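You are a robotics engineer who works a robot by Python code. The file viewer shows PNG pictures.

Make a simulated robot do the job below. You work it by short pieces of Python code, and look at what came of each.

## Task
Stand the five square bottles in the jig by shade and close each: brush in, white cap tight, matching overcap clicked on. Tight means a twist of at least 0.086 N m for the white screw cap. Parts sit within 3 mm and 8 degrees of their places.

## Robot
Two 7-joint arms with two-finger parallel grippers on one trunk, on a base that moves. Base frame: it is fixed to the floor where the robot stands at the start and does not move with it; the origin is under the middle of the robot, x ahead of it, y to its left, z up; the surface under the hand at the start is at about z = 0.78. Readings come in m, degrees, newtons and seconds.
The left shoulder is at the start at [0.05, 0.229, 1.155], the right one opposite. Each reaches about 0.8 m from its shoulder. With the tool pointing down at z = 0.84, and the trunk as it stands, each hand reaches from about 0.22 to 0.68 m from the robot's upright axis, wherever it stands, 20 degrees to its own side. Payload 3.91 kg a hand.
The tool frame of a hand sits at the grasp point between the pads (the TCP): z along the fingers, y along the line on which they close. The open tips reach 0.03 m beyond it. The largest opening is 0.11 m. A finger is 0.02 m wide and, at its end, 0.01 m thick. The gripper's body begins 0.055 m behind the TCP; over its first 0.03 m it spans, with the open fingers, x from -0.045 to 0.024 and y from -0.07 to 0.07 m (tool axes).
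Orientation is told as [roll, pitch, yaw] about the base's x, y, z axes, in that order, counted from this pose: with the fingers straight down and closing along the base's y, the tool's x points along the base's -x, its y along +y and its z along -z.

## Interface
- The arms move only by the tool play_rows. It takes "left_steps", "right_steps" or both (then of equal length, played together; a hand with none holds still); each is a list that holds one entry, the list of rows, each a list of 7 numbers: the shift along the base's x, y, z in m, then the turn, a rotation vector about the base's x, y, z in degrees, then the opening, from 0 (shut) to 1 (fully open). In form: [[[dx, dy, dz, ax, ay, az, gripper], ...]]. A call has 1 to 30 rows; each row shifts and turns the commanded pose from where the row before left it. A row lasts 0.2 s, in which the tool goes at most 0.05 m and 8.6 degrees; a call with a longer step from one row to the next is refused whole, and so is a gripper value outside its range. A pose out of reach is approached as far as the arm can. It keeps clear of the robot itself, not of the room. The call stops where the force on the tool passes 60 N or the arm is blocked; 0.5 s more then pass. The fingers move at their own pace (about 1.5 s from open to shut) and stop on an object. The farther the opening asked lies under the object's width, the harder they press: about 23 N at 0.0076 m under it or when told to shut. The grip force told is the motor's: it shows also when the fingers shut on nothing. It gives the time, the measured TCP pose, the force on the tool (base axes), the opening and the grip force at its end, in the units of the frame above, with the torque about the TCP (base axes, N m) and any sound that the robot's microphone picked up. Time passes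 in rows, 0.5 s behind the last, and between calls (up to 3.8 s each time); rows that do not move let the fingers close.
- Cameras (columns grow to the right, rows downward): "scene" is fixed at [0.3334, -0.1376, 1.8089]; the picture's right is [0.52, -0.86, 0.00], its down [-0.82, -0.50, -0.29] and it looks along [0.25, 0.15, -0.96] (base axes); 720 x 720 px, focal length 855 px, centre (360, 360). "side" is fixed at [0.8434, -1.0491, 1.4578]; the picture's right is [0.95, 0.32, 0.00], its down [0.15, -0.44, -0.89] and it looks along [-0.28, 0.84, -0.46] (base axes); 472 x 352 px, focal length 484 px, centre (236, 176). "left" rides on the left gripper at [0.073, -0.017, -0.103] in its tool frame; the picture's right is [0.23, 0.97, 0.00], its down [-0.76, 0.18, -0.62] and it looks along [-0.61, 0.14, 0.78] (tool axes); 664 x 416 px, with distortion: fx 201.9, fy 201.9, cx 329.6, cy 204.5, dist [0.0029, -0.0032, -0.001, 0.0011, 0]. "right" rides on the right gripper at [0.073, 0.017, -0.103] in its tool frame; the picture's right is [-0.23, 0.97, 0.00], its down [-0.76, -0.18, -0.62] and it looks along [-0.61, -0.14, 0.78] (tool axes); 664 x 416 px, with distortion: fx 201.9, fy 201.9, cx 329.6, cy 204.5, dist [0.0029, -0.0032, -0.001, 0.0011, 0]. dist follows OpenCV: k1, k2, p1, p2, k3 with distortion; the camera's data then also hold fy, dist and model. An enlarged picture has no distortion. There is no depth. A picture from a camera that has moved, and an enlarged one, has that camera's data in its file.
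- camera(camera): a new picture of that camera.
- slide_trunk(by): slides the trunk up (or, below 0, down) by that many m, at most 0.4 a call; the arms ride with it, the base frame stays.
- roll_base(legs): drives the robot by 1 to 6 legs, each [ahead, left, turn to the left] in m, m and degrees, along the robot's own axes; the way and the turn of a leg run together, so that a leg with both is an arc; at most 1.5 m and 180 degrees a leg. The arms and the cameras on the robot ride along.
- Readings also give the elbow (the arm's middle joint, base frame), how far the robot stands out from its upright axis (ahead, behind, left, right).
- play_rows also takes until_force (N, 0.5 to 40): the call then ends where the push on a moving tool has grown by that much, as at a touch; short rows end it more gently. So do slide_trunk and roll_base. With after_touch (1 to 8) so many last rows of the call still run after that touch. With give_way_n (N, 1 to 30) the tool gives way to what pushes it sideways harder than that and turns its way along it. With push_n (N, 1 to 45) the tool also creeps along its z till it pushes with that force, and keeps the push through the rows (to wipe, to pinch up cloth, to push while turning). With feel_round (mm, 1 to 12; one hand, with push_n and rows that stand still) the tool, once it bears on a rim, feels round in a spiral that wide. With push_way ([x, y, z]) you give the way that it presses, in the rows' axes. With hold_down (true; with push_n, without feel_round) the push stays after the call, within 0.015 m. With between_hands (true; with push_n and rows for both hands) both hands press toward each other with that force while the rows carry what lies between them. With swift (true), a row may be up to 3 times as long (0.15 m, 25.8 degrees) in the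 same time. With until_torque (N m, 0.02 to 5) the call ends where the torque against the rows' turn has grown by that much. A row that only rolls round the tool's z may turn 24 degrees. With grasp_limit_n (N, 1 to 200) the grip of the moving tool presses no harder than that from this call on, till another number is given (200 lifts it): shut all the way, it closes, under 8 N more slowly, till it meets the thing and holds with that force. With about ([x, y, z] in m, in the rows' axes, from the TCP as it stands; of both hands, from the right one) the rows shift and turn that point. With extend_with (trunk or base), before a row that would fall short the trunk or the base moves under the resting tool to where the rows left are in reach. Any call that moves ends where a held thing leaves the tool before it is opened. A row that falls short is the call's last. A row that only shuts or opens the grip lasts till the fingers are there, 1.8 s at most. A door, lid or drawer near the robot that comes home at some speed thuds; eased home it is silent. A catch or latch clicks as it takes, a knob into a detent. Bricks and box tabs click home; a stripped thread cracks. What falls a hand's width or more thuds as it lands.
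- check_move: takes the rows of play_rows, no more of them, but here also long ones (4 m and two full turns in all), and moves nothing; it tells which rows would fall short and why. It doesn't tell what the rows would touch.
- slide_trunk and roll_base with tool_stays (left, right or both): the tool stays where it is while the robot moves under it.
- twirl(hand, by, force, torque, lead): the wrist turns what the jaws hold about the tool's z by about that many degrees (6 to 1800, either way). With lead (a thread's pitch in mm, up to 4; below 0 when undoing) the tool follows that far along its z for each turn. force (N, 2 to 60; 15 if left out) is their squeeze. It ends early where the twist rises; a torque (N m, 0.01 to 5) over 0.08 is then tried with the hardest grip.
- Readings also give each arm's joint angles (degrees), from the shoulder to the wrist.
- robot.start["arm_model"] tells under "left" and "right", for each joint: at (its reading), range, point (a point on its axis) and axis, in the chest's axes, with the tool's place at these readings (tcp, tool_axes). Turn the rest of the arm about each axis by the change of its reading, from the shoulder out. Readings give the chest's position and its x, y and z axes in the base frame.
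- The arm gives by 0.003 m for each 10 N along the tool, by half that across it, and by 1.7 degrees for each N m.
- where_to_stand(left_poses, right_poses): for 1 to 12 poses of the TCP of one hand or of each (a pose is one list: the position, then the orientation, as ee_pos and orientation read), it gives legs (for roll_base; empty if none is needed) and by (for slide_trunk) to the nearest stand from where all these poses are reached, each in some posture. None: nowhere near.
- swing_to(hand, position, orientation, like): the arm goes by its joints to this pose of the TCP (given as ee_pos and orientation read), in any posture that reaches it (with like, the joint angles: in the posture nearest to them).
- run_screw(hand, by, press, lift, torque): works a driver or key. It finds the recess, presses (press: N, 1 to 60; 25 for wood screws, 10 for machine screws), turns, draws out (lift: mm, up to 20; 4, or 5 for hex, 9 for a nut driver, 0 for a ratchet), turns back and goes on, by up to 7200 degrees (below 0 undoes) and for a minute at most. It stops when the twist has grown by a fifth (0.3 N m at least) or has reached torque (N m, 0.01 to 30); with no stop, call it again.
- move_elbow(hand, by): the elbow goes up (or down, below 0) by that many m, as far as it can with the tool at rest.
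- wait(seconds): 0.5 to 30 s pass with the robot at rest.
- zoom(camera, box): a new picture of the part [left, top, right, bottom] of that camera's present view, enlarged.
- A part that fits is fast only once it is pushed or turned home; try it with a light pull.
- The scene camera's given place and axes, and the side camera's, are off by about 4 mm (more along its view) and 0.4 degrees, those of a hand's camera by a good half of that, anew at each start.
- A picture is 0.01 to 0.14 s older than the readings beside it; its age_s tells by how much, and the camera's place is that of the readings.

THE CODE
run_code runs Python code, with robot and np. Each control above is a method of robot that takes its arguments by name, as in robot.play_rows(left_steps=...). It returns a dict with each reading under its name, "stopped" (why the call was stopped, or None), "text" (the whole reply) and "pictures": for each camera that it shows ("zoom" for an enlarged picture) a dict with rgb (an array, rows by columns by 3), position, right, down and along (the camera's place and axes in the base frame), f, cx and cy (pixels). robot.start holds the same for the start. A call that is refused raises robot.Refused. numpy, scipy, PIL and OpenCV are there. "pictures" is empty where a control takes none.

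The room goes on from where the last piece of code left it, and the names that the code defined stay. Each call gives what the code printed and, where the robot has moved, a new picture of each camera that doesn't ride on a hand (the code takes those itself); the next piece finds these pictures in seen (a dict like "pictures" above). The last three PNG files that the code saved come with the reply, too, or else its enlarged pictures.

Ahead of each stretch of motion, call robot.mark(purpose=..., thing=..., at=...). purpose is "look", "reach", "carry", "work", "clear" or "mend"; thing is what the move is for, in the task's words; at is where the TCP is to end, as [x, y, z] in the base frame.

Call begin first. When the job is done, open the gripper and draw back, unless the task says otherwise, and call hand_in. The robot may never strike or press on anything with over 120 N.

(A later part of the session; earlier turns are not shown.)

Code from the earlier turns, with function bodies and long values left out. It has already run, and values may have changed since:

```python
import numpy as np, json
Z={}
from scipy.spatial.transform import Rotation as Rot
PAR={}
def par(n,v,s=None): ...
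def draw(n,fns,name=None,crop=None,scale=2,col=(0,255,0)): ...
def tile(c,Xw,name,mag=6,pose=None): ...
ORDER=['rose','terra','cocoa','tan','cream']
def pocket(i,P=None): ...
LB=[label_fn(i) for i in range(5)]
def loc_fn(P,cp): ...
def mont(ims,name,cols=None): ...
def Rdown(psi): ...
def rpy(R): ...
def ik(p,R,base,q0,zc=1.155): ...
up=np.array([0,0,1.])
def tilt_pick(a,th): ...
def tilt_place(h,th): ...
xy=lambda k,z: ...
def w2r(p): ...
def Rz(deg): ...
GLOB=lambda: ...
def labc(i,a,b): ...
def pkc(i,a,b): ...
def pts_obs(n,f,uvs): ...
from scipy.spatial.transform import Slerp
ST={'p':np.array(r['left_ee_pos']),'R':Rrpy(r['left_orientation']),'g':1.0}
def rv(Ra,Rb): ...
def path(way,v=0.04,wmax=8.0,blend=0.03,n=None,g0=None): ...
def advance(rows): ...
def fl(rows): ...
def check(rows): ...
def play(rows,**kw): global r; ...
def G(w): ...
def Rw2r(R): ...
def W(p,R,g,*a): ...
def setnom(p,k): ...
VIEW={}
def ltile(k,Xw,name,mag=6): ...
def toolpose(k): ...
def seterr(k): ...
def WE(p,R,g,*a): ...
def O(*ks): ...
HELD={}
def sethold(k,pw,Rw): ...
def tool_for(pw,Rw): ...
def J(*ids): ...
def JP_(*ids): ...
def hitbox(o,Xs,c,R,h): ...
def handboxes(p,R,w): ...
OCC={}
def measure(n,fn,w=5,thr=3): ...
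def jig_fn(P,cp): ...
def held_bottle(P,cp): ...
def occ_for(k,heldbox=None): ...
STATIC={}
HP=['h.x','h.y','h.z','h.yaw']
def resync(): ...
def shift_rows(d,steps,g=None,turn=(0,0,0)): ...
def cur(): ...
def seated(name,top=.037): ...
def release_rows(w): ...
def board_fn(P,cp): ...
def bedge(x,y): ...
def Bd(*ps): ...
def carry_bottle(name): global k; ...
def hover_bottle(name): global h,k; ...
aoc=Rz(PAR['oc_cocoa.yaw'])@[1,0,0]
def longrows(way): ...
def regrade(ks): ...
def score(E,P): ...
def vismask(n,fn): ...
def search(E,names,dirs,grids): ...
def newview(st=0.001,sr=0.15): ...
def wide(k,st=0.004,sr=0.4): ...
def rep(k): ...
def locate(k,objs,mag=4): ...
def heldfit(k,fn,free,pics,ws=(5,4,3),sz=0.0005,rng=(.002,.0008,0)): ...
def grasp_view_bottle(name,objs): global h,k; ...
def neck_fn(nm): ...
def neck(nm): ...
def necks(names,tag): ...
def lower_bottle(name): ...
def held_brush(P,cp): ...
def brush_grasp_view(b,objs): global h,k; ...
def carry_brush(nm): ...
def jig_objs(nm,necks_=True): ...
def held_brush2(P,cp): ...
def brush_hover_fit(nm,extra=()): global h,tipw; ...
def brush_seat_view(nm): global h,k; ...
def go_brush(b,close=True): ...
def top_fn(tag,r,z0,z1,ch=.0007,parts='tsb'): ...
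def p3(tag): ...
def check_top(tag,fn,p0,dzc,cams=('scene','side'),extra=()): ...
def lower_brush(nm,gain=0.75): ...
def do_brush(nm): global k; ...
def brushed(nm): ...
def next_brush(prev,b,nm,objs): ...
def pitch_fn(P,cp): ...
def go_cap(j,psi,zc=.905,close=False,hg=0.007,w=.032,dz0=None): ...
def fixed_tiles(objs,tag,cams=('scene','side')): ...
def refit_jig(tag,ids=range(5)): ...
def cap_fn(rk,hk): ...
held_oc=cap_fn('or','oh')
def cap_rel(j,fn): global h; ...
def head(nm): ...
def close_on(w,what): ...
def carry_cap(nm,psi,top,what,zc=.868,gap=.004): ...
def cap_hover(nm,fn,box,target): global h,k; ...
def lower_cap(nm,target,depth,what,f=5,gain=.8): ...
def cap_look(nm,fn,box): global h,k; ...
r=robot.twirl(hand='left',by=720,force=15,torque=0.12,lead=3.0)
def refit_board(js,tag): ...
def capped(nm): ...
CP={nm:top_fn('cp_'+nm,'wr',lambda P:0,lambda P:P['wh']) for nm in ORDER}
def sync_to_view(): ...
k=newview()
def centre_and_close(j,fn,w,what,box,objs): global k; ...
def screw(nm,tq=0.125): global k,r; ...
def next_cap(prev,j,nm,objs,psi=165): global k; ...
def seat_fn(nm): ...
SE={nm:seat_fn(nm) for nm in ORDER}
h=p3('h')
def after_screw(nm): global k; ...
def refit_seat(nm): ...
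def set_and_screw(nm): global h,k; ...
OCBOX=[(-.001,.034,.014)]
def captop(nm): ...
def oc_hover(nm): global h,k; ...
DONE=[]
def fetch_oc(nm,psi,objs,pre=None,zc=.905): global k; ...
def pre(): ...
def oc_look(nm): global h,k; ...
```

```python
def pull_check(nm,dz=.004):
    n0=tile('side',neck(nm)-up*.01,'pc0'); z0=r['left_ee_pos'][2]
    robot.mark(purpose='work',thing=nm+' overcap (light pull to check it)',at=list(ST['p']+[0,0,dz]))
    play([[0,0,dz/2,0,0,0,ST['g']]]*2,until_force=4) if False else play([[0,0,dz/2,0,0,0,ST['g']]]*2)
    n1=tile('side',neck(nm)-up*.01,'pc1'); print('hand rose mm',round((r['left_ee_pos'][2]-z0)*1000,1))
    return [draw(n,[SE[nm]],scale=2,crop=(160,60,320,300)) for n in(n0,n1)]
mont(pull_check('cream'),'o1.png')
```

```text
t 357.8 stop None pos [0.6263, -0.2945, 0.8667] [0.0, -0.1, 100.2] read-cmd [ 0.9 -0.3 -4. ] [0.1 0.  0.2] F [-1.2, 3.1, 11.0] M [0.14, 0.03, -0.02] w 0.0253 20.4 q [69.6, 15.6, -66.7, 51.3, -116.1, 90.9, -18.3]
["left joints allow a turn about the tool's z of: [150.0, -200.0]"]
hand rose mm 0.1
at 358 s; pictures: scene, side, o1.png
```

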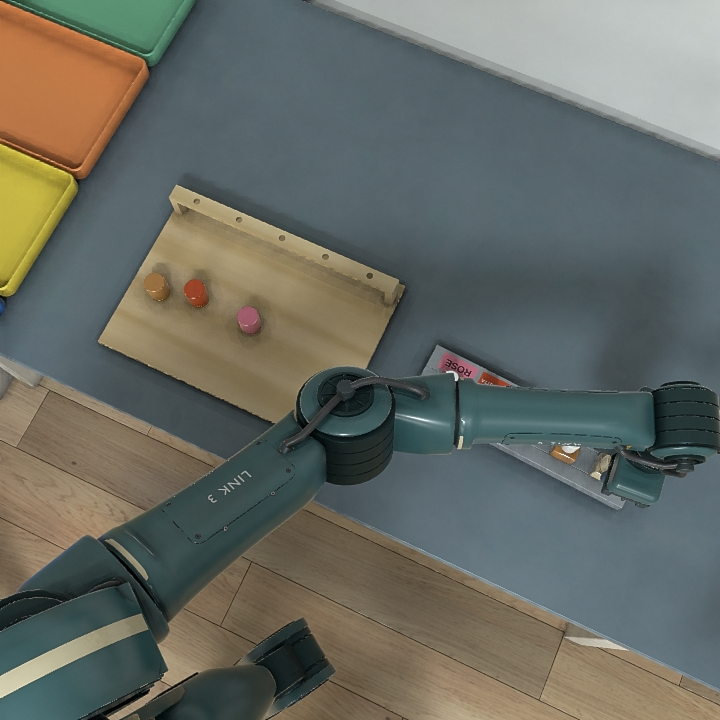

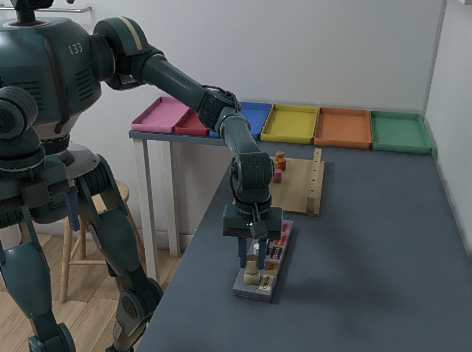

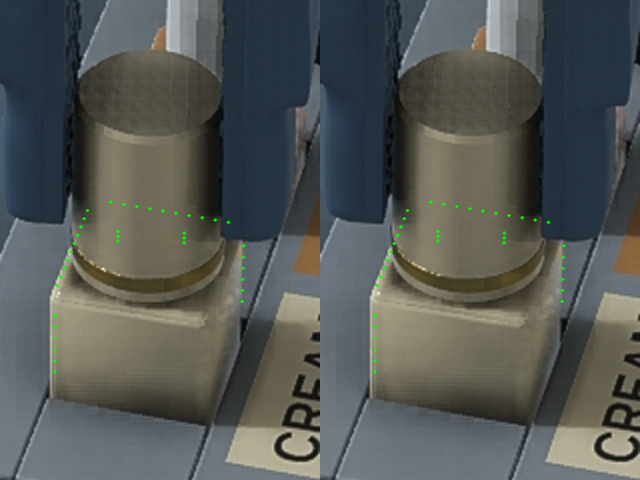

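```python
resync(); ST['p'][2]-=0.0063
mont(pull_check('cream',.0093),'o1.png')
```

```text
t 358.6 stop None pos [0.6261, -0.2937, 0.8703] [0.0, -0.1, 100.2] read-cmd [0.6 0.4 0.5] [0.1 0.  0.2] F [-0.4, 0.3, -0.1] M [0.0, -0.03, -0.02] w 0.0253 20.5 q [69.9, 15.9, -66.7, 52.0, -115.9, 91.3, -17.9]
["left joints allow a turn about the tool's z of: [150.0, -200.0]"]
hand rose mm 3.6
at 359 s; pictures: scene, side, o1.png
```

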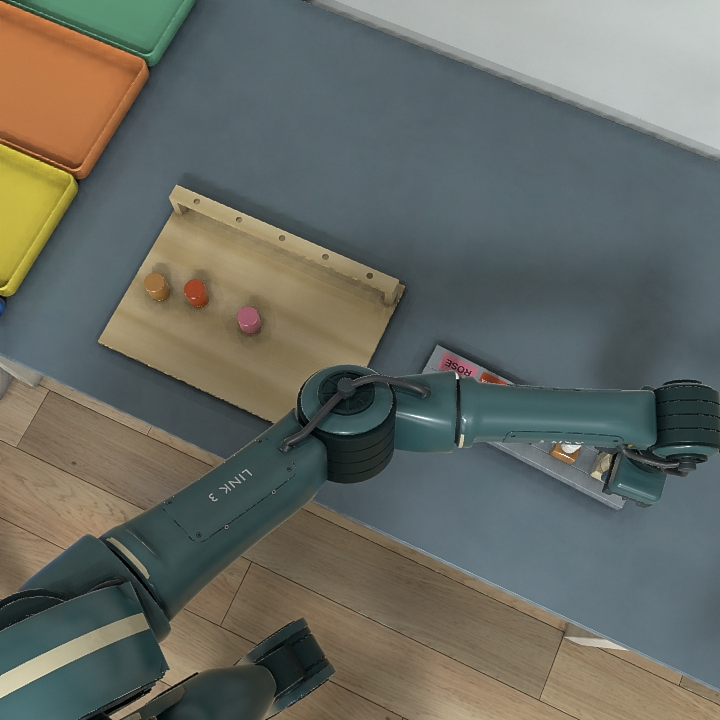

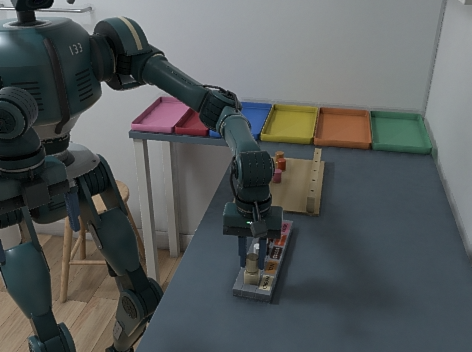

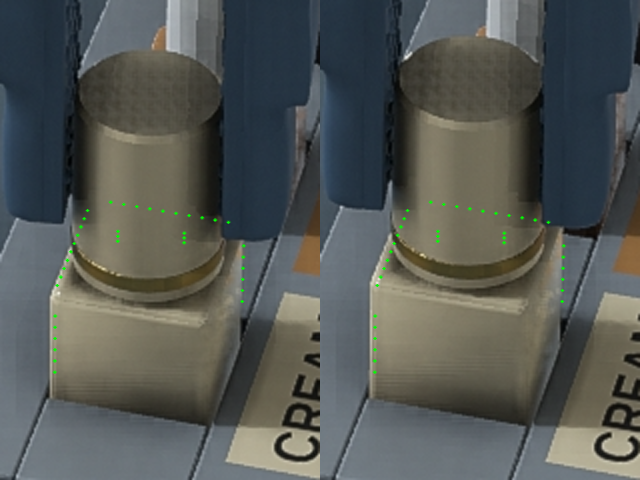

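```python
E=fixed_tiles([('ococoa',loc_fn,xy('oc_cocoa',.795)+aoc*.016)],'R4'); E=[e for e in E if 'scene' in e[0]]
o0=[PAR['oc_cocoa.'+a] for a in('x','y','yaw')]
print(o0); im=[draw(n,[loc_fn],scale=1) for n,_ in E]
aoc=Rz(PAR['oc_cocoa.yaw'])@[1,0,0]; TH=18; Rp=tilt_pick(aoc,TH)
tip=xy('oc_cocoa',PAR['zt'])+aoc*0.0195+up*0.006; gp=tip-0.03*Rp[:,2]; print(gp,rpy(Rp))
c0=xy('oc_cocoa',PAR['zt']+.013); Hp=Rp.T@(c0-gp); 
base=(0.0276,-0.1276,-30.2); p,R=cur(); g=G(.04)
way1=[W(p+[0,0,.04],R,g,.02),W([0.58,-0.15,0.915],Rdown(97),g,.045),W(gp+[0,0,.085],Rp,g,.045),W(gp-0.035*Rp[:,2],Rp,g,.03),W(gp,Rp,g,.02)]
for hd in(3,-10,-18):
    Rq=tilt_place(Rz(hd)@[1,0,0],TH); qp=p3('cp_cocoa')-Rq@Hp; q=np.array([72,62,-97,103,-107,85,-11.])
    sl=Slerp([0,1],Rot.from_matrix([Rp,Rq]))
    for t in(.3,.6,1): q,e,el=ik(gp+(qp-gp)*t,sl(t).as_matrix(),base,q)
    print(hd,qp,np.round(q),round(e,2),el)
    way2=[W(gp+[0,0,.07],Rp,g),W([0.555,-0.11,0.92],sl(.5).as_matrix(),g),W(qp+[0,0,.05],Rq,g),W(qp-[0,0,.012],Rq,g)]
    check(longrows(way1+way2))
```

```text
[0.5446240586103074, -0.0006850244276448312, -85.37936686589178]
[ 0.5469 -0.0294  0.8167] [  0.     -18.      94.6206]
3 [ 0.5982 -0.1911  0.8563] [  86.   25. -134.  102. -164.   97.  139.] 0.0 [0.4922 0.0037 1.1227]
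9 rows: every row is in reach
-10 [ 0.5985 -0.1863  0.8563] [  96.   21. -147.  107. -164.   87.  146.] 20.67 [ 0.4904 -0.0155  1.169 ]
9 rows: left hand would fall short: row 8, 9 (row 8: joint 3, 5 at its end (1 is at the shoulder); short by 0.031 m and 20.0 degrees; another posture of the arm reaches the last pose; with extend_with the robot looks for a place from which the rows are in reach)
-18 [ 0.5993 -0.1834  0.8563] [  99.   21. -147.  109. -164.   83.  143.] 51.16 [ 0.4901 -0.0122  1.1828]
9 rows: left hand would fall short: row 8, 9 (row 8: joint 5 at its end (1 is at the shoulder); short by 0.045 m and 27.0 degrees; another posture of the arm reaches the last pose; with extend_with the robot looks for a place from which the rows are in reach)
at 359 s; pictures: scene, side, 813_zoom.png, 814_zoom.png
```

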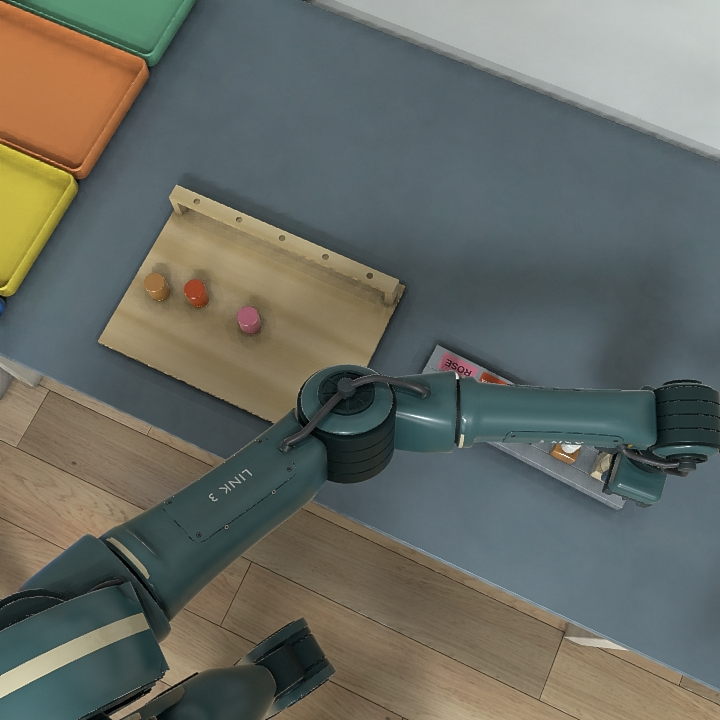

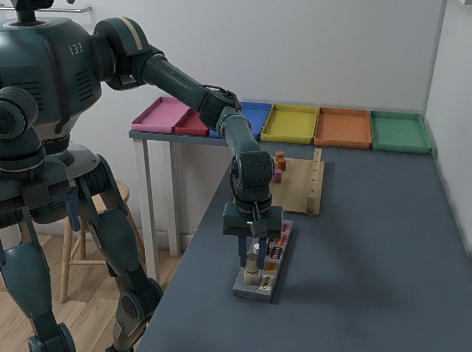

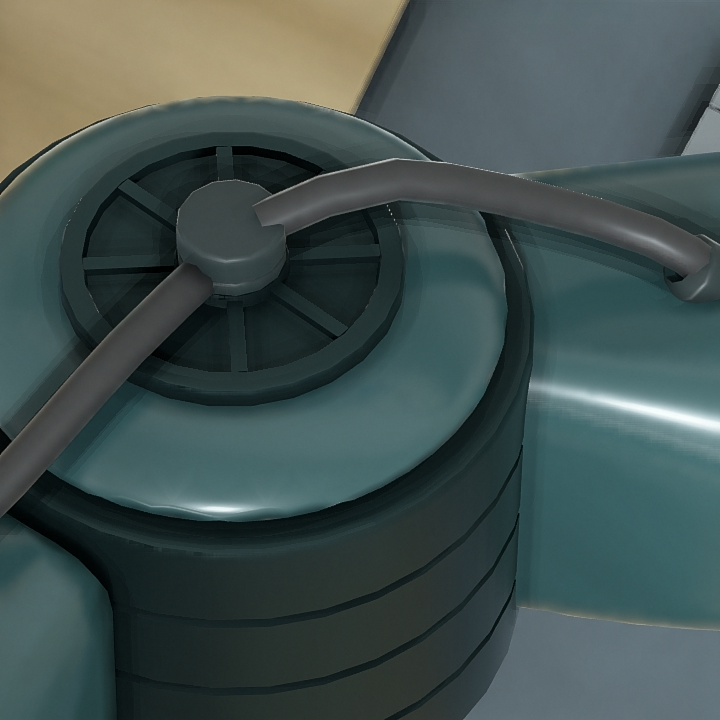

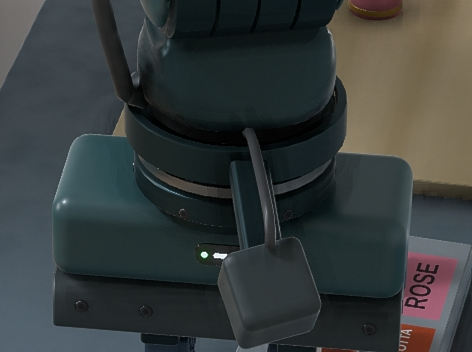

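```python
for TH in(18,22):
  Rp=tilt_pick(aoc,TH); gp=tip-0.03*Rp[:,2]; Hp=Rp.T@(c0-gp)
  for hd in(3,10,16,22):
    Rq=tilt_place(Rz(hd)@[1,0,0],TH); q=np.array([86,25,-134,102,-160,97,139.]); out=[]
    for dz in(.045,-.012):
        qp=p3('cp_cocoa')-Rq@Hp+up*dz; q,e,el=ik(qp,Rq,base,q,zc=1.16); out.append(str(np.round(q).astype(int))+f' {e:.1f}')
    print(TH,hd,*out)
print(r['chest position'])
```

```text
18 3 [  91   28 -131  108 -162   98  135] 0.0 [  85   23 -135  100 -164   96  141] 0.0
18 10 [  91   23 -131  103 -154  102  139] 0.0 [  83   21 -132   95 -158  100  141] 0.0
18 16 [  92   20 -131   99 -147  104  141] 0.0 [  83   18 -131   91 -152  102  143] 0.0
18 22 [  92   17 -131   94 -141  105  143] 0.0 [  82   15 -130   86 -146  103  144] 0.0
22 3 [  91   31 -128  109 -160   96  132] 0.0 [  84   27 -130  101 -164   94  137] 0.0
22 10 [  92   26 -128  104 -152   99  136] 0.0 [  83   23 -129   97 -157   97  139] 0.0
22 16 [  92   22 -129  100 -146  102  139] 0.0 [  83   20 -129   93 -151   99  141] 0.0
22 22 [  92   19 -129   96 -139  103  141] 0.0 [  83   17 -128   88 -145  101  142] 0.0
[0.0275, -0.1286, 1.16]
at 359 s; pictures: none, as the robot has not moved
```

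```python
def oc_release(nm,dz=-.003,w=.038):
    robot.mark(purpose='clear',thing=nm+' overcap',at=list(ST['p']+[0,0,.04]))
    play([[0,0,dz,0,0,0,ST['g']],[0]*6+[G(w)]]); DONE.append(nm)
    STATIC[nm+'n']=(neck(nm)+[0,0,.004],Rz(PAR['jyaw']),np.array([.0135,.0135,.018]),'bottle_'+nm)
oc_release('cream')
TH=20; Rp=tilt_pick(aoc,TH); tip=xy('oc_cocoa',PAR['zt'])+aoc*0.0195+up*0.0068; gp=tip-0.03*Rp[:,2]; p,R=cur(); g=G(.04)
rows=path([W(p+[0,0,.04],R,g,.02),W([0.58,-0.16,0.918],Slerp([0,1],Rot.from_matrix([R,Rp]))(.4).as_matrix(),g,.045),W(gp+[0,-.012,.08],Rp,g,.045),W(gp-0.035*Rp[:,2],Rp,g,.025),W(gp,Rp,g,.012)])
robot.mark(purpose='reach',thing='cocoa overcap',at=list(w2r(gp))); play(rows)
OV={nm:top_fn('ov_'+nm,'or',lambda P:0,lambda P:P['oh']) for nm in ORDER}
ims=check_top('ov_cream',OV['cream'],p3('cp_cream')-up*.001,.016)
k=newview(); occ_for(k); locate(k,[('ococoa',loc_fn,xy('oc_cocoa',.795)+aoc*.016)]+J(0)+O('oc_rose','oc_terra','oc_tan'))
n1=f'{k}_ococoa'; n2=tile('side',xy('oc_cocoa',.795)+aoc*.016,'sv')
mont(ims+[draw(n1,[loc_fn],scale=1),draw(n2,[loc_fn],scale=1)],'o1.png',2); print(gp)
```

```text
t 359.2 stop None pos [0.6263, -0.2945, 0.8659] [0.1, -0.1, 100.3] read-cmd [ 0.8 -0.4 -0.9] [0.1 0.1 0.3] F [-0.2, -0.1, 0.2] M [0.01, 0.0, 0.02] w 0.0381 0.1 q [69.6, 15.8, -66.8, 51.7, -115.9, 90.9, -18.1]
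["left joints allow a turn about the tool's z of: [150.0, -200.0]"]
t 362.2 stop None pos [0.5485, -0.0311, 0.8157] [0.2, -19.9, 94.7] read-cmd [ 0.9 -0.6 -0.2] [-0.1  0.2  0.2] F [0.1, 0.4, -0.3] M [0.04, 0.02, -0.01] w 0.0398 0.0 q [59.5, 56.3, -79.8, 98.8, -113.1, 96.9, -12.2]
["left joints allow a turn about the tool's z of: [160.0, -190.0]"]
ov_cream offset mm [ 0.17 -0.25  0.73]
n 36 median|r| 0.5
p57 tool [ 0.547  -0.0293  0.8179] [ -0.   -20.02  94.61] true-cmd [-0.   1.1  0.7] true-read [-0.   1.3  0.2] deg [ 0.02  0.   -0.01]
[ 0.547  -0.0303  0.8171]
at 362 s; pictures: scene, side, o1.png
```

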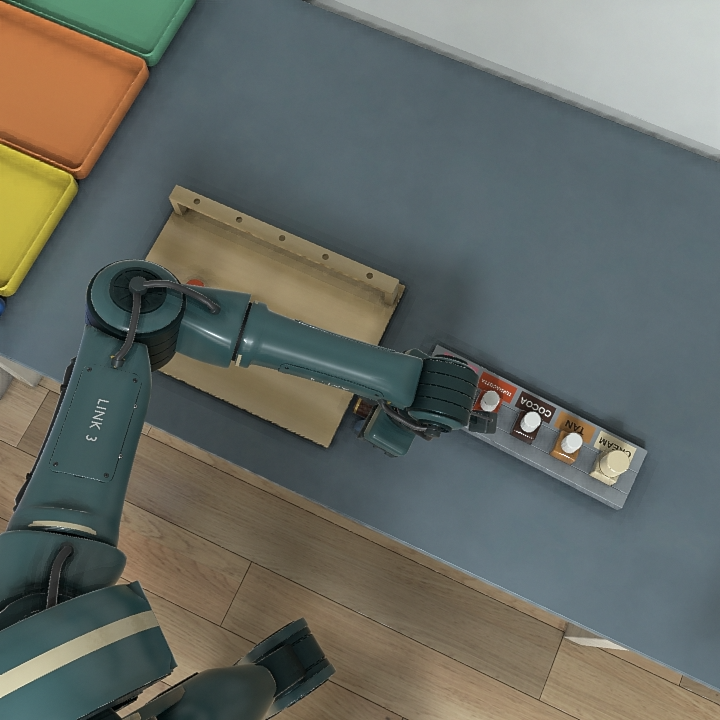

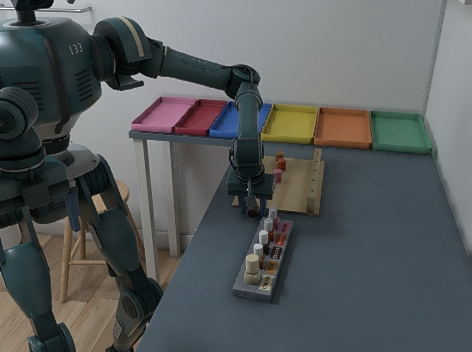

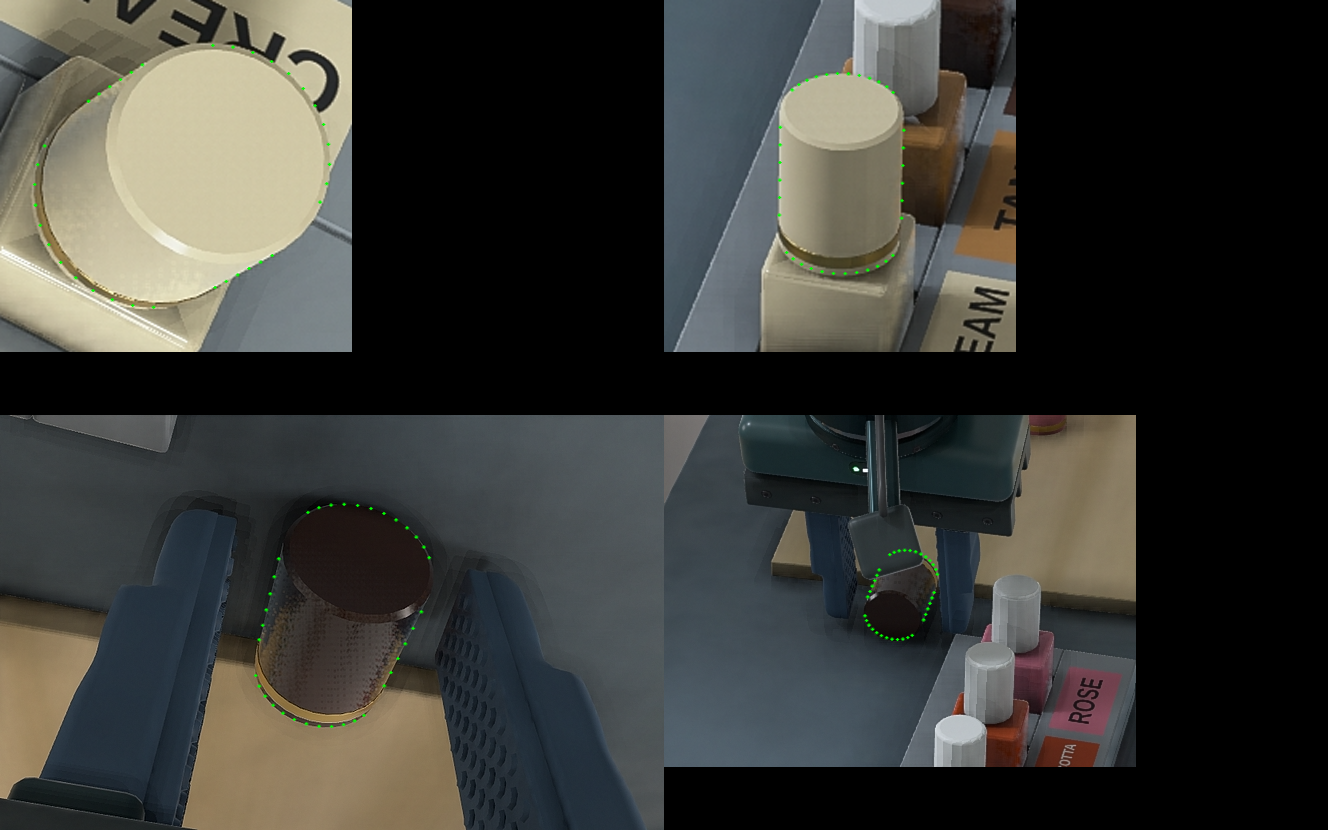

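```python
check_top('cp_cocoa',CP['cocoa'],p3('cp_cocoa'),.012)
p,R=toolpose(k); c0=xy('oc_cocoa',PAR['zt']+PAR['or'])
HELD['p']=R.T@(c0-p)*[1,0,1]; HELD['R']=Rp.T@np.stack([-up,np.cross(aoc,-up),aoc],1); print(HELD['p'])
close_on(.016,'cocoa overcap')
if 0.024<r['left_gripper_width']<0.027:
    tp,tR=tool_for(captop('cocoa')+up*.005,Rz(13)); p0,R0_=cur(); g=ST['g']; sl=Slerp([0,1],Rot.from_matrix([R0_,tR]))
    rows=path([W(p0+[0,0,.075],R0_,g,.022),W([0.555,-0.11,0.925],sl(.5).as_matrix(),g,.035),W(tp+[-.004,0,.026],tR,g,.035),W(tp,tR,g,.008)],wmax=7.5)
    t=robot.check_move(left_steps=fl(rows))['text']; print(len(rows),t,tp)
    if 'every row' in t:
        robot.mark(purpose='carry',thing='cocoa overcap',at=list(w2r(tp-[0,0,.03]))); play(rows)
        k=newview(); occ_for(k,OCBOX); draw(k,LB+list(CP.values()),'o1.png',scale=2,crop=(0,0,664,280))
```

```text
cp_cocoa offset mm [ 0.   -0.01 -0.08]
[-0.0192  0.      0.0311]
t 363.0 stop None pos [0.5484, -0.0311, 0.8157] [0.1, -19.9, 94.7] read-cmd [ 0.8 -0.6 -0.2] [-0.1  0.1  0.1] F [-0.3, 0.2, -0.1] M [0.02, 0.0, -0.01] w 0.0251 20.7 q [59.4, 56.3, -79.8, 98.8, -113.2, 96.9, -12.1]
["left joints allow a turn about the tool's z of: [160.0, -190.0]"]
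24 every row is in reach [ 0.5976 -0.1951  0.8864]
t 368.3 stop None pos [0.5967, -0.1942, 0.8842] [1.1, 70.2, -165.9] read-cmd [-1.4  1.1 -1. ] [-0.3 -0.3  0.1] F [0.3, -0.6, 0.4] M [0.01, 0.0, 0.01] w 0.0251 20.6 q [80.3, 26.8, -118.4, 99.5, -161.6, 105.1, 131.0]
["left joints allow a turn about the tool's z of: [320.0, -40.0]"]
at 368 s; pictures: scene, side, o1.png
```

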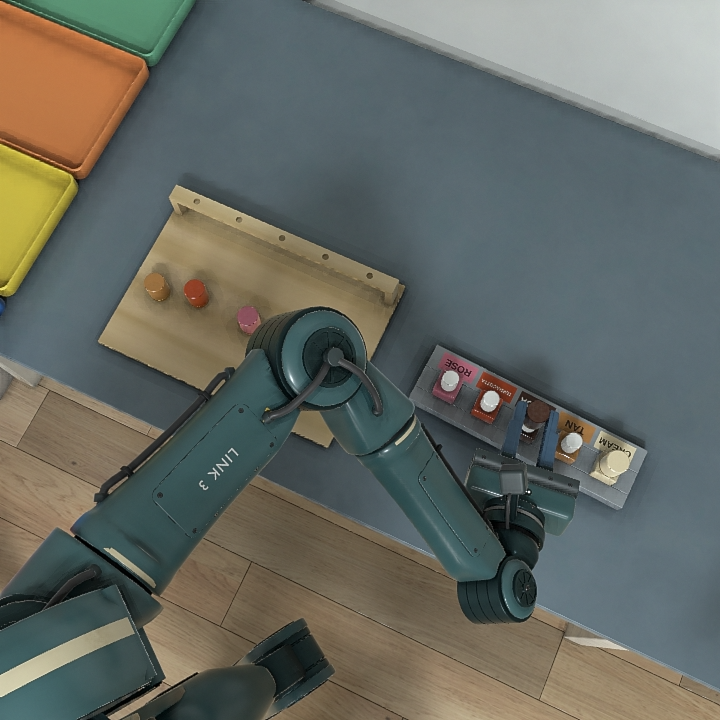

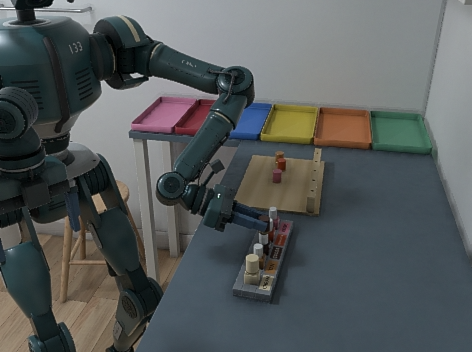

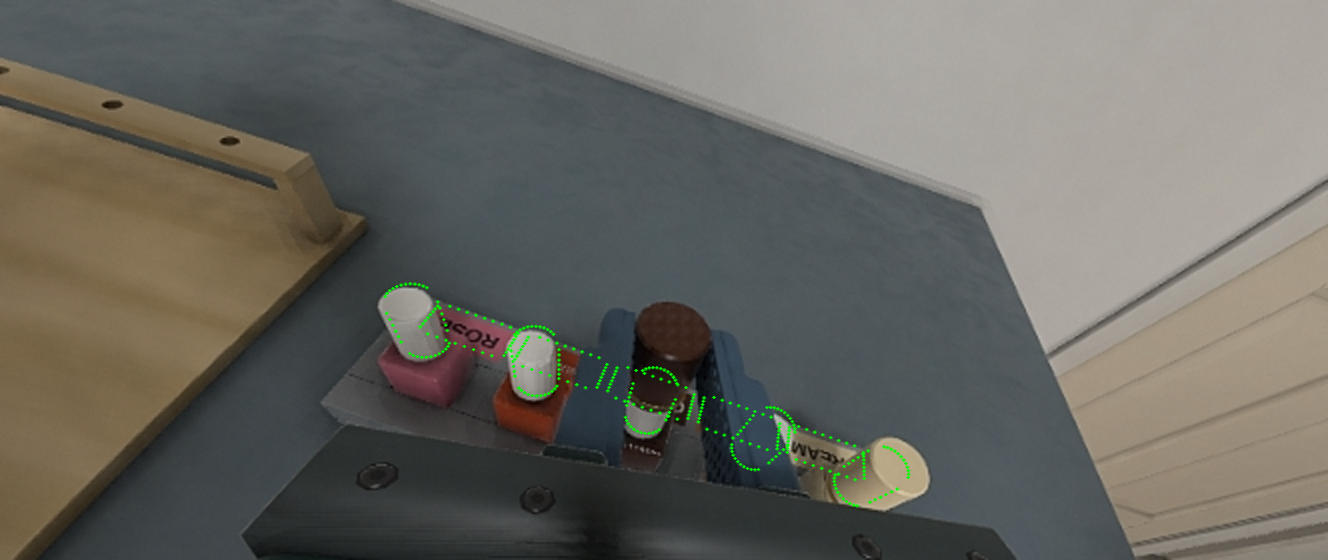

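```python
nm='cocoa'; target=captop(nm)
locate(k,[(f'cp{j}',CP[j],captop(j)-up*.012) for j in('rose','terra','cocoa')]+[('ov',OV['cream'],captop('cream')-up*.008)]+J(0))
n1=ltile(k,target+up*.012,'held',5); n2=tile('side',target+up*.008,f'{k}_side'); n3=tile('scene',target+up*.008,f'{k}_scene'); par('h.a',0,.03); par('h.b',0,.03)
for n in(n2,n3): Z[n]['occ']=OCC[k]
for n in(n1,n2,n3): Z[n]['rgb']=np.clip(Z[n]['rgb']*1.5,0,255)
h=heldfit(k,held_oc,HP[:3]+['h.a','h.b'],[n1,n2,n3],rng=(.0012,.0004,.0012),sz=.001); ax=HELD['Rw'][:,2]+[PAR['h.a'],PAR['h.b'],0]
print('overcap-target',np.round((h-target)*1000,2),'lean',np.round(np.degrees(ax[:2]),1))
mont([draw(n1,[held_oc,CP[nm]],scale=1.4,crop=(170,20,500,400)),draw(n2,[held_oc,CP[nm]],scale=2.2,crop=(130,50,340,290)),draw(n3,[held_oc,CP[nm]],scale=1.6,crop=(200,190,530,520))],'o1.png')
```

```text
n 69 median|r| 0.24
p58 tool [ 0.5977 -0.1948  0.885 ] [   0.14   70.05 -166.85] true-cmd [ 0.1  0.4 -1.4] true-read [ 2.6 -0.3  0.1] deg [-0.04 -0.06  0.01]
n 56 median|r| 0.72
held [ 0.6196 -0.1893  0.8559] moved vs. grasp [-0.25  0.37 -0.39] dyaw 0.0
overcap-target [-0.1   0.73  3.24] lean [ 0.5 -0.4]
at 368 s; pictures: o1.png
```

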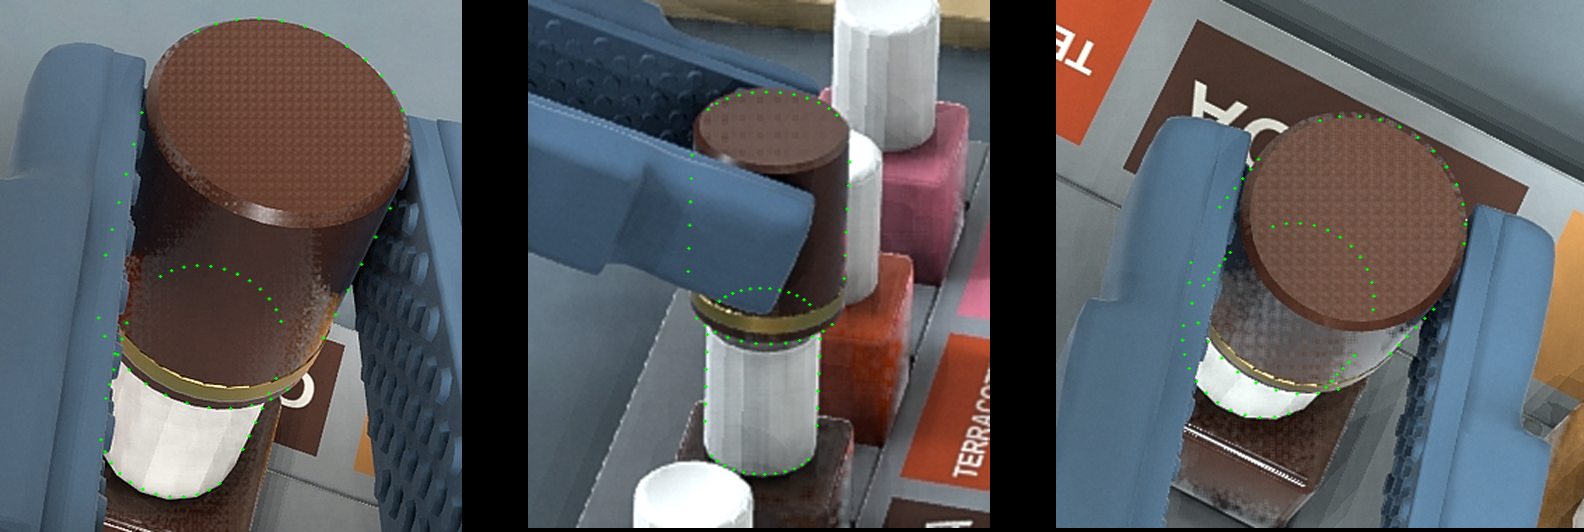

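```python
def lower_oc(nm,gain=.85,extra=.002):
    target=captop(nm); p,R=toolpose(k); hm=(2*h+p+R@HELD['p'])/3; d=(target-hm)*gain; dz=p3('cp_'+nm)[2]-h[2]-extra; n=int(np.ceil(-dz/.0035))
    rows=shift_rows(d,[-.0003]+[(dz+.0003)/n]*n); t=robot.check_move(left_steps=fl(rows+[[0,0,-.01,0,0,0,ST['g']]]))['text']
    if 'every row' not in t: print(t); return False
    robot.mark(purpose='carry',thing=nm+' overcap',at=list(ST['p']+[d[0],d[1],dz+extra])); play(rows,until_force=6)
    if r['stopped']: resync()
    z=h[2]+r['left_ee_pos'][2]-VIEW[k]['r']['left_ee_pos'][2]-p3('cp_'+nm)[2]; print('bottom over white cap bottom, mm',round(z*1000,1)); return z<.004
ok=lower_oc('cocoa'); print(ok)
n2=tile('side',neck('cocoa'),'sv'); n3=tile('scene',neck('cocoa'),'sv2'); mont([draw(n2,[],scale=2,crop=(100,50,340,290)),draw(n3,[],scale=1.4,crop=(190,190,530,530))],'o1.png')
```

```text
t 370.6 stop None pos [0.5967, -0.1957, 0.855] [1.3, 70.6, -165.7] read-cmd [-1.5  0.1  0.3] [-0.3 -0.7  0.1] F [-1.2, 0.8, 4.9] M [0.05, -0.11, 0.04] w 0.0251 20.5 q [81.7, 22.4, -125.9, 95.4, -157.8, 101.8, 137.8]
["left joints allow a turn about the tool's z of: [320.0, -40.0]"]
bottom over white cap bottom, mm -0.7
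True
at 371 s; pictures: scene, side, o1.png
```

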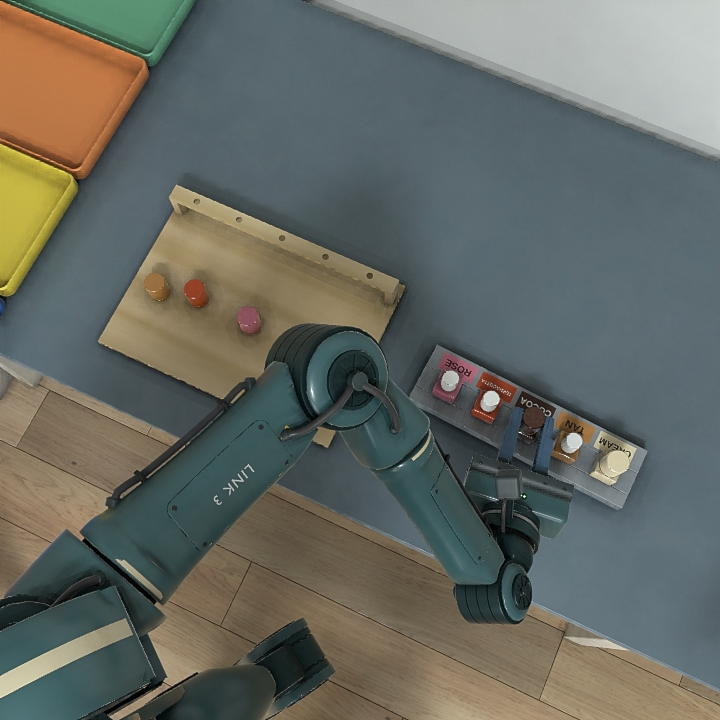

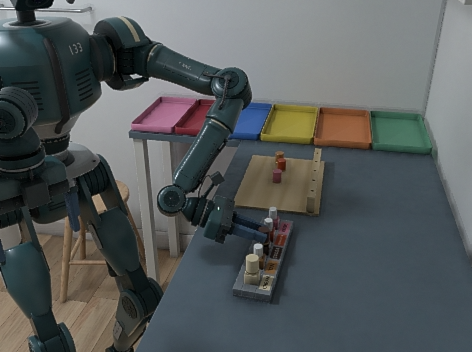

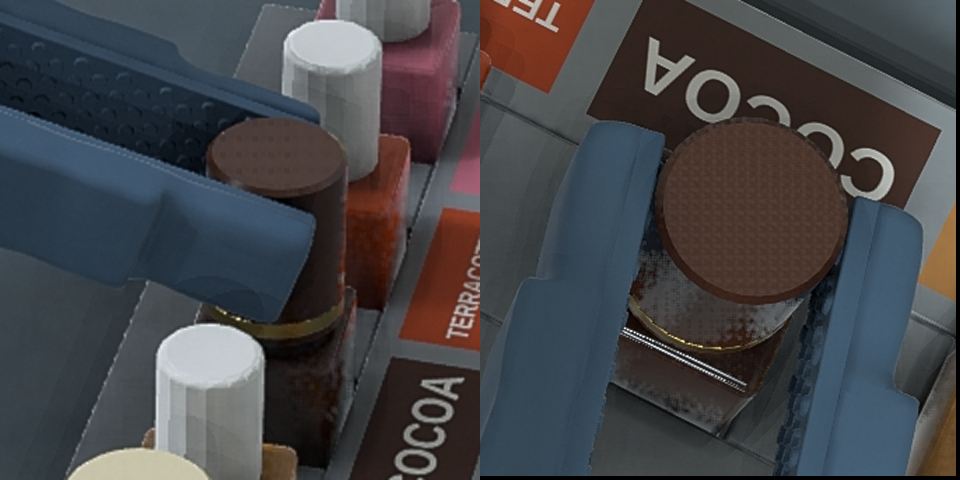

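```python
def press_oc(nm,f=18,**kw):
    robot.mark(purpose='work',thing=nm+' overcap',at=list(np.array(r['left_ee_pos'])-[0,0,.001])); global ZC
    z0=ST['p'].copy(); f0=r['left_wrist_force'][2]
    play([[0]*6+[ST['g']]]*5,push_n=f,**kw); return 'snap' in r['text'] or 'click' in r['text']
print(press_oc('cocoa',18,push_way=[0,0,-1]))
n2=tile('side',neck('cocoa'),'sv'); n3=tile('scene',neck('cocoa'),'sv2'); mont([draw(n2,[],scale=2,crop=(100,50,340,290)),draw(n3,[],scale=1.4,crop=(190,190,530,530))],'o1.png')
```

```text
t 371.8 stop None pos [0.5971, -0.1955, 0.855] [1.8, 71.4, -165.0] read-cmd [-1.1  0.3  0.3] [-0.2 -1.5  0.3] F [-2.3, 3.9, 18.5] M [0.16, -0.23, 0.07] w 0.0251 20.2 q [81.1, 21.9, -126.0, 94.6, -158.3, 102.3, 138.1]
["left joints allow a turn about the tool's z of: [320.0, -40.0]", 'heard: snap']
True
at 372 s; pictures: scene, side, o1.png
```

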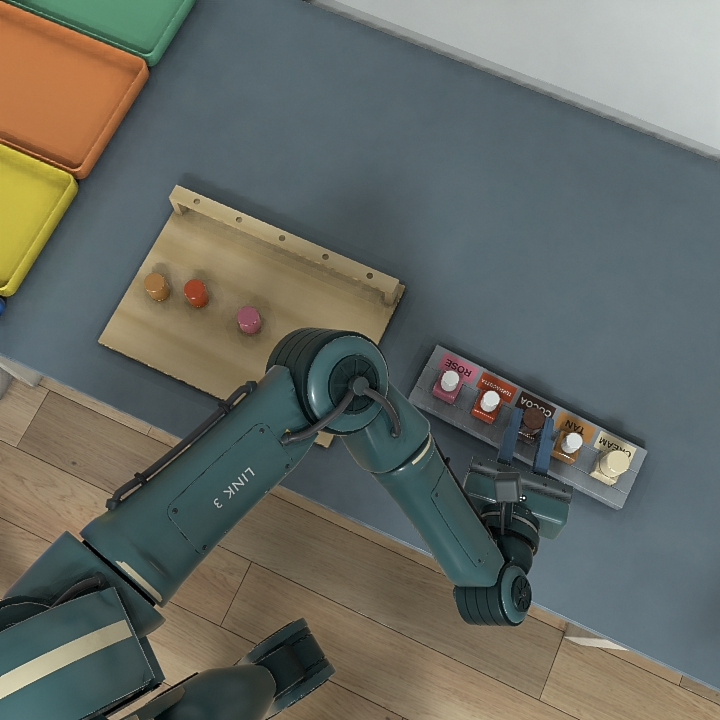

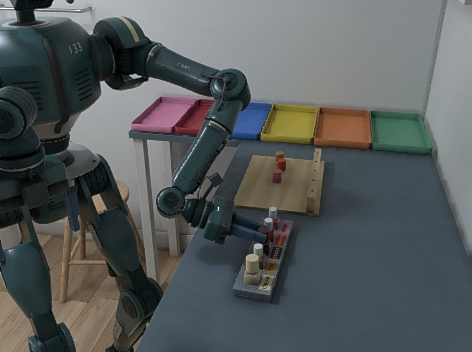

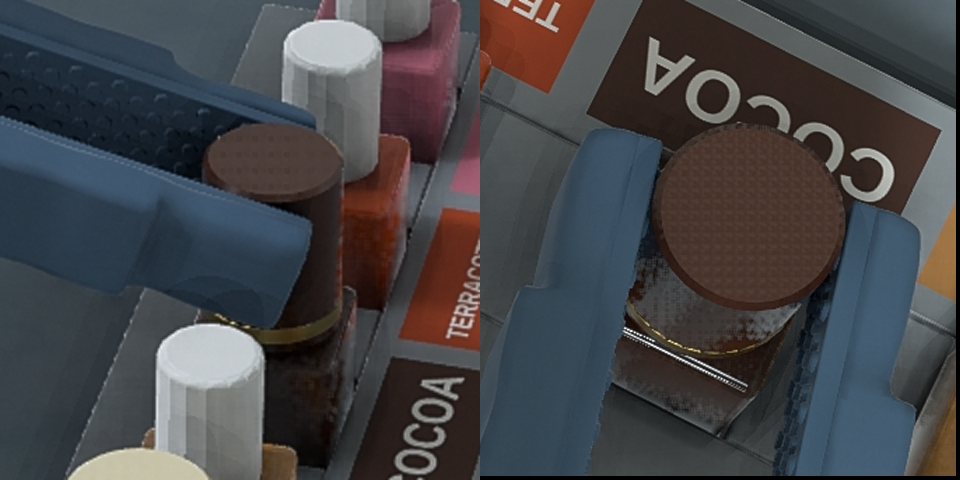

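```python
ST['p'][2]-=0.0065
mont(pull_check('cocoa',.0115),'o1.png')
```

```text
t 372.7 stop None pos [0.5981, -0.1947, 0.8579] [1.4, 70.0, -165.4] read-cmd [-0.1  1.1 -1.8] [-0.5 -0.1  0.3] F [-0.2, 0.5, -0.6] M [0.01, -0.02, -0.03] w 0.0251 20.5 q [82.0, 22.8, -125.4, 96.0, -157.4, 101.9, 137.4]
["left joints allow a turn about the tool's z of: [320.0, -40.0]"]
hand rose mm 2.9
at 373 s; pictures: scene, side, o1.png
```

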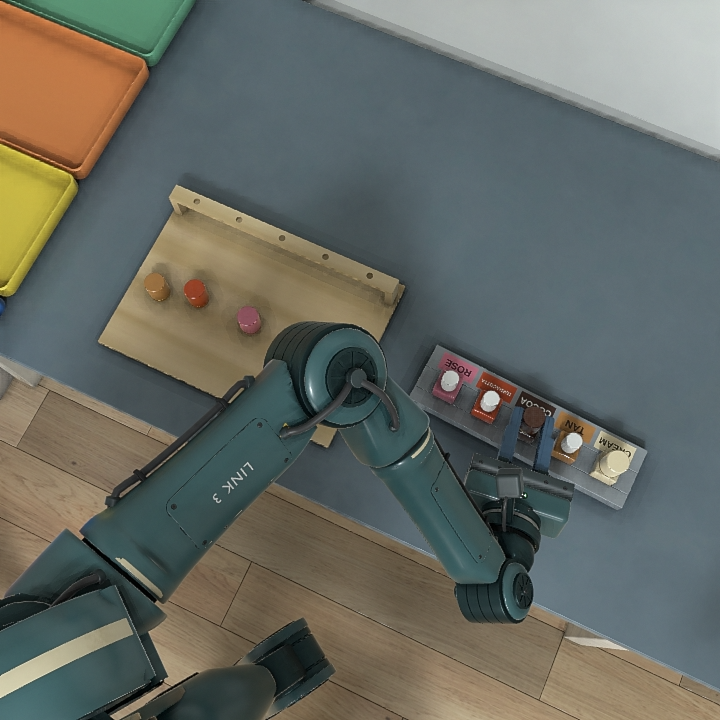

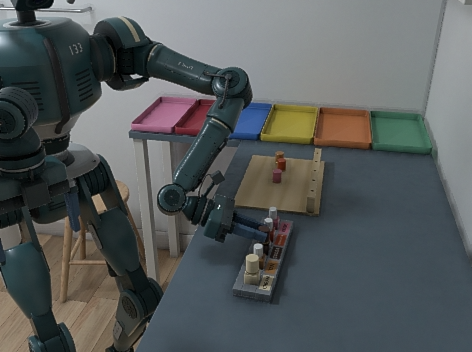

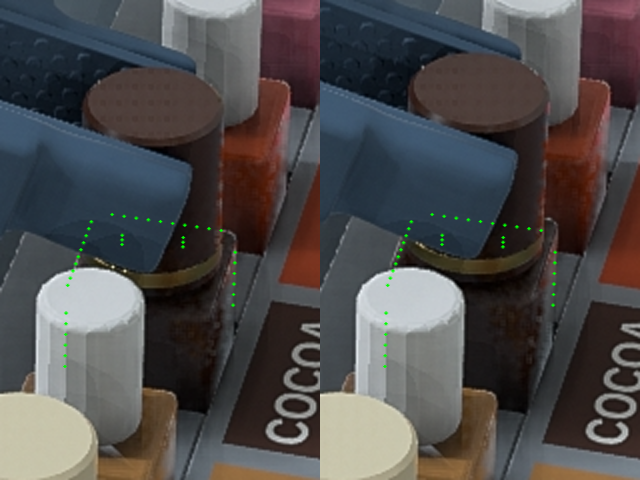

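```python
ST['p'][2]-=0.0012
oc_release('cocoa',dz=-.0026,w=.035)
def oc_grip_and_carry(nm,psi,objs,prev):
    global k
    j='oc_'+nm
    ims=check_top('ov_'+prev,OV[prev],p3('cp_'+prev),.016); check_top('cp_'+nm,CP[nm],p3('cp_'+nm),.012)
    k=newview(); occ_for(k); locate(k,objs+O(j)); im0=cap_rel(j,held_oc); mont(ims+[im0],'o0.png')
    if abs(HELD['p'][0])>.003 or abs(HELD['p'][1])>.003: print('doubt'); return
    HELD['p'][1]=0; HELD['R']=Rdown(0).T; close_on(.016,nm+' overcap')
    if not 0.024<r['left_gripper_width']<0.027: print('doubt'); return
    carry_cap(nm,psi,captop(nm),nm+' overcap',zc=.878,gap=.0045)
    mont(oc_hover(nm),'o1.png')
p,R=cur(); Rg=Rdown(100); gp=xy('oc_tan',PAR['zb']+.04); g=G(.04); sl=Slerp([0,1],Rot.from_matrix([R,Rg]))
rows=path([W(p-0.03*R[:,2]+[0,0,.035],R,G(.036),.02),W([0.545,0.03,0.93],sl(.55).as_matrix(),g,.045),W([gp[0],gp[1],.893],Rg,g,.045),W(gp+[0,0,.02],Rg,g,.02),W(gp,Rg,g,.012)])
t=robot.check_move(left_steps=fl(rows))['text']; print(len(rows),t)
if 'every row' in t:
    robot.mark(purpose='reach',thing='tan overcap',at=list(w2r(gp))); play(rows)
    oc_grip_and_carry('tan',100,O('oc_terra','oc_rose'),'cocoa')
```

```text
t 373.3 stop None pos [0.5972, -0.1955, 0.8559] [1.4, 70.0, -165.3] read-cmd [-1.   0.3 -0. ] [-0.5 -0.1  0.4] F [-0.1, 0.6, 0.5] M [0.01, -0.01, 0.0] w 0.0349 0.1 q [81.7, 22.7, -125.5, 95.6, -157.6, 101.8, 137.5]
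["left joints allow a turn about the tool's z of: [320.0, -40.0]"]
21 every row is in reach
t 377.9 stop None pos [0.5376, 0.29, 0.8293] [0.0, 0.1, 100.4] read-cmd [-1.5  0.5  0.4] [-0.1 -0.   0.4] F [-0.9, 0.5, 0.8] M [0.01, 0.03, 0.02] w 0.0393 0.1 q [95.6, 107.7, -119.5, 92.3, -92.8, 65.8, -64.0]
["left joints allow a turn about the tool's z of: [100.0, -230.0]"]
ov_cocoa offset mm [ 0.26  0.   -0.37]
cp_tan offset mm [-0.01  0.    0.06]
n 44 median|r| 0.47
p59 tool [0.5369 0.2898 0.8296] [ -0.     0.02 100.21] true-cmd [-1.5  0.2 -0.4] true-read [ 0.1 -0.6 -0.7] deg [-0.02 -0.01  0.21]
n 36 median|r| 0.5
held [0.5385 0.2897 0.7901] moved vs. grasp [0.06 0.14 0.  ] dyaw 0.0
held in tool [ 0.31 -1.57 39.55]
t 378.7 stop None pos [0.5377, 0.2898, 0.8299] [0.0, 0.1, 100.4] read-cmd [-1.4  0.3  1. ] [-0.1 -0.   0.4] F [0.3, -0.9, 0.8] M [0.0, 0.01, 0.01] w 0.0253 20.6 q [95.6, 107.8, -119.3, 92.4, -92.9, 66.0, -64.0]
["left joints allow a turn about the tool's z of: [100.0, -230.0]"]
t 383.2 stop None pos [0.6201, -0.2414, 0.893] [0.0, 0.1, 100.3] read-cmd [-2.9  0.4 -2.7] [-0.1 -0.   0.3] F [-0.2, -0.1, -0.1] M [0.03, -0.01, 0.01] w 0.0253 20.4 q [88.4, 29.3, -103.0, 68.2, -86.2, 76.6, -11.0]
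["left joints allow a turn about the tool's z of: [160.0, -180.0]"]
n 107 median|r| 0.26
p60 tool [ 0.62   -0.2417  0.8946] [ -0.08   0.1  100.32] true-cmd [-2.5 -0.  -2.3] true-read [ 0.4 -0.5 -0.3] deg [-0.09 -0.1   0.32]
n 40 median|r| 0.37
held [ 0.6207 -0.2427  0.8548] moved vs. grasp [ 0.52 -0.57 -0.33] dyaw 0.0
overcap-target [-1.91 -0.68  1.88] lean [-0.1 -0.4]
at 383 s; pictures: scene, side, o0.png, o1.png
```

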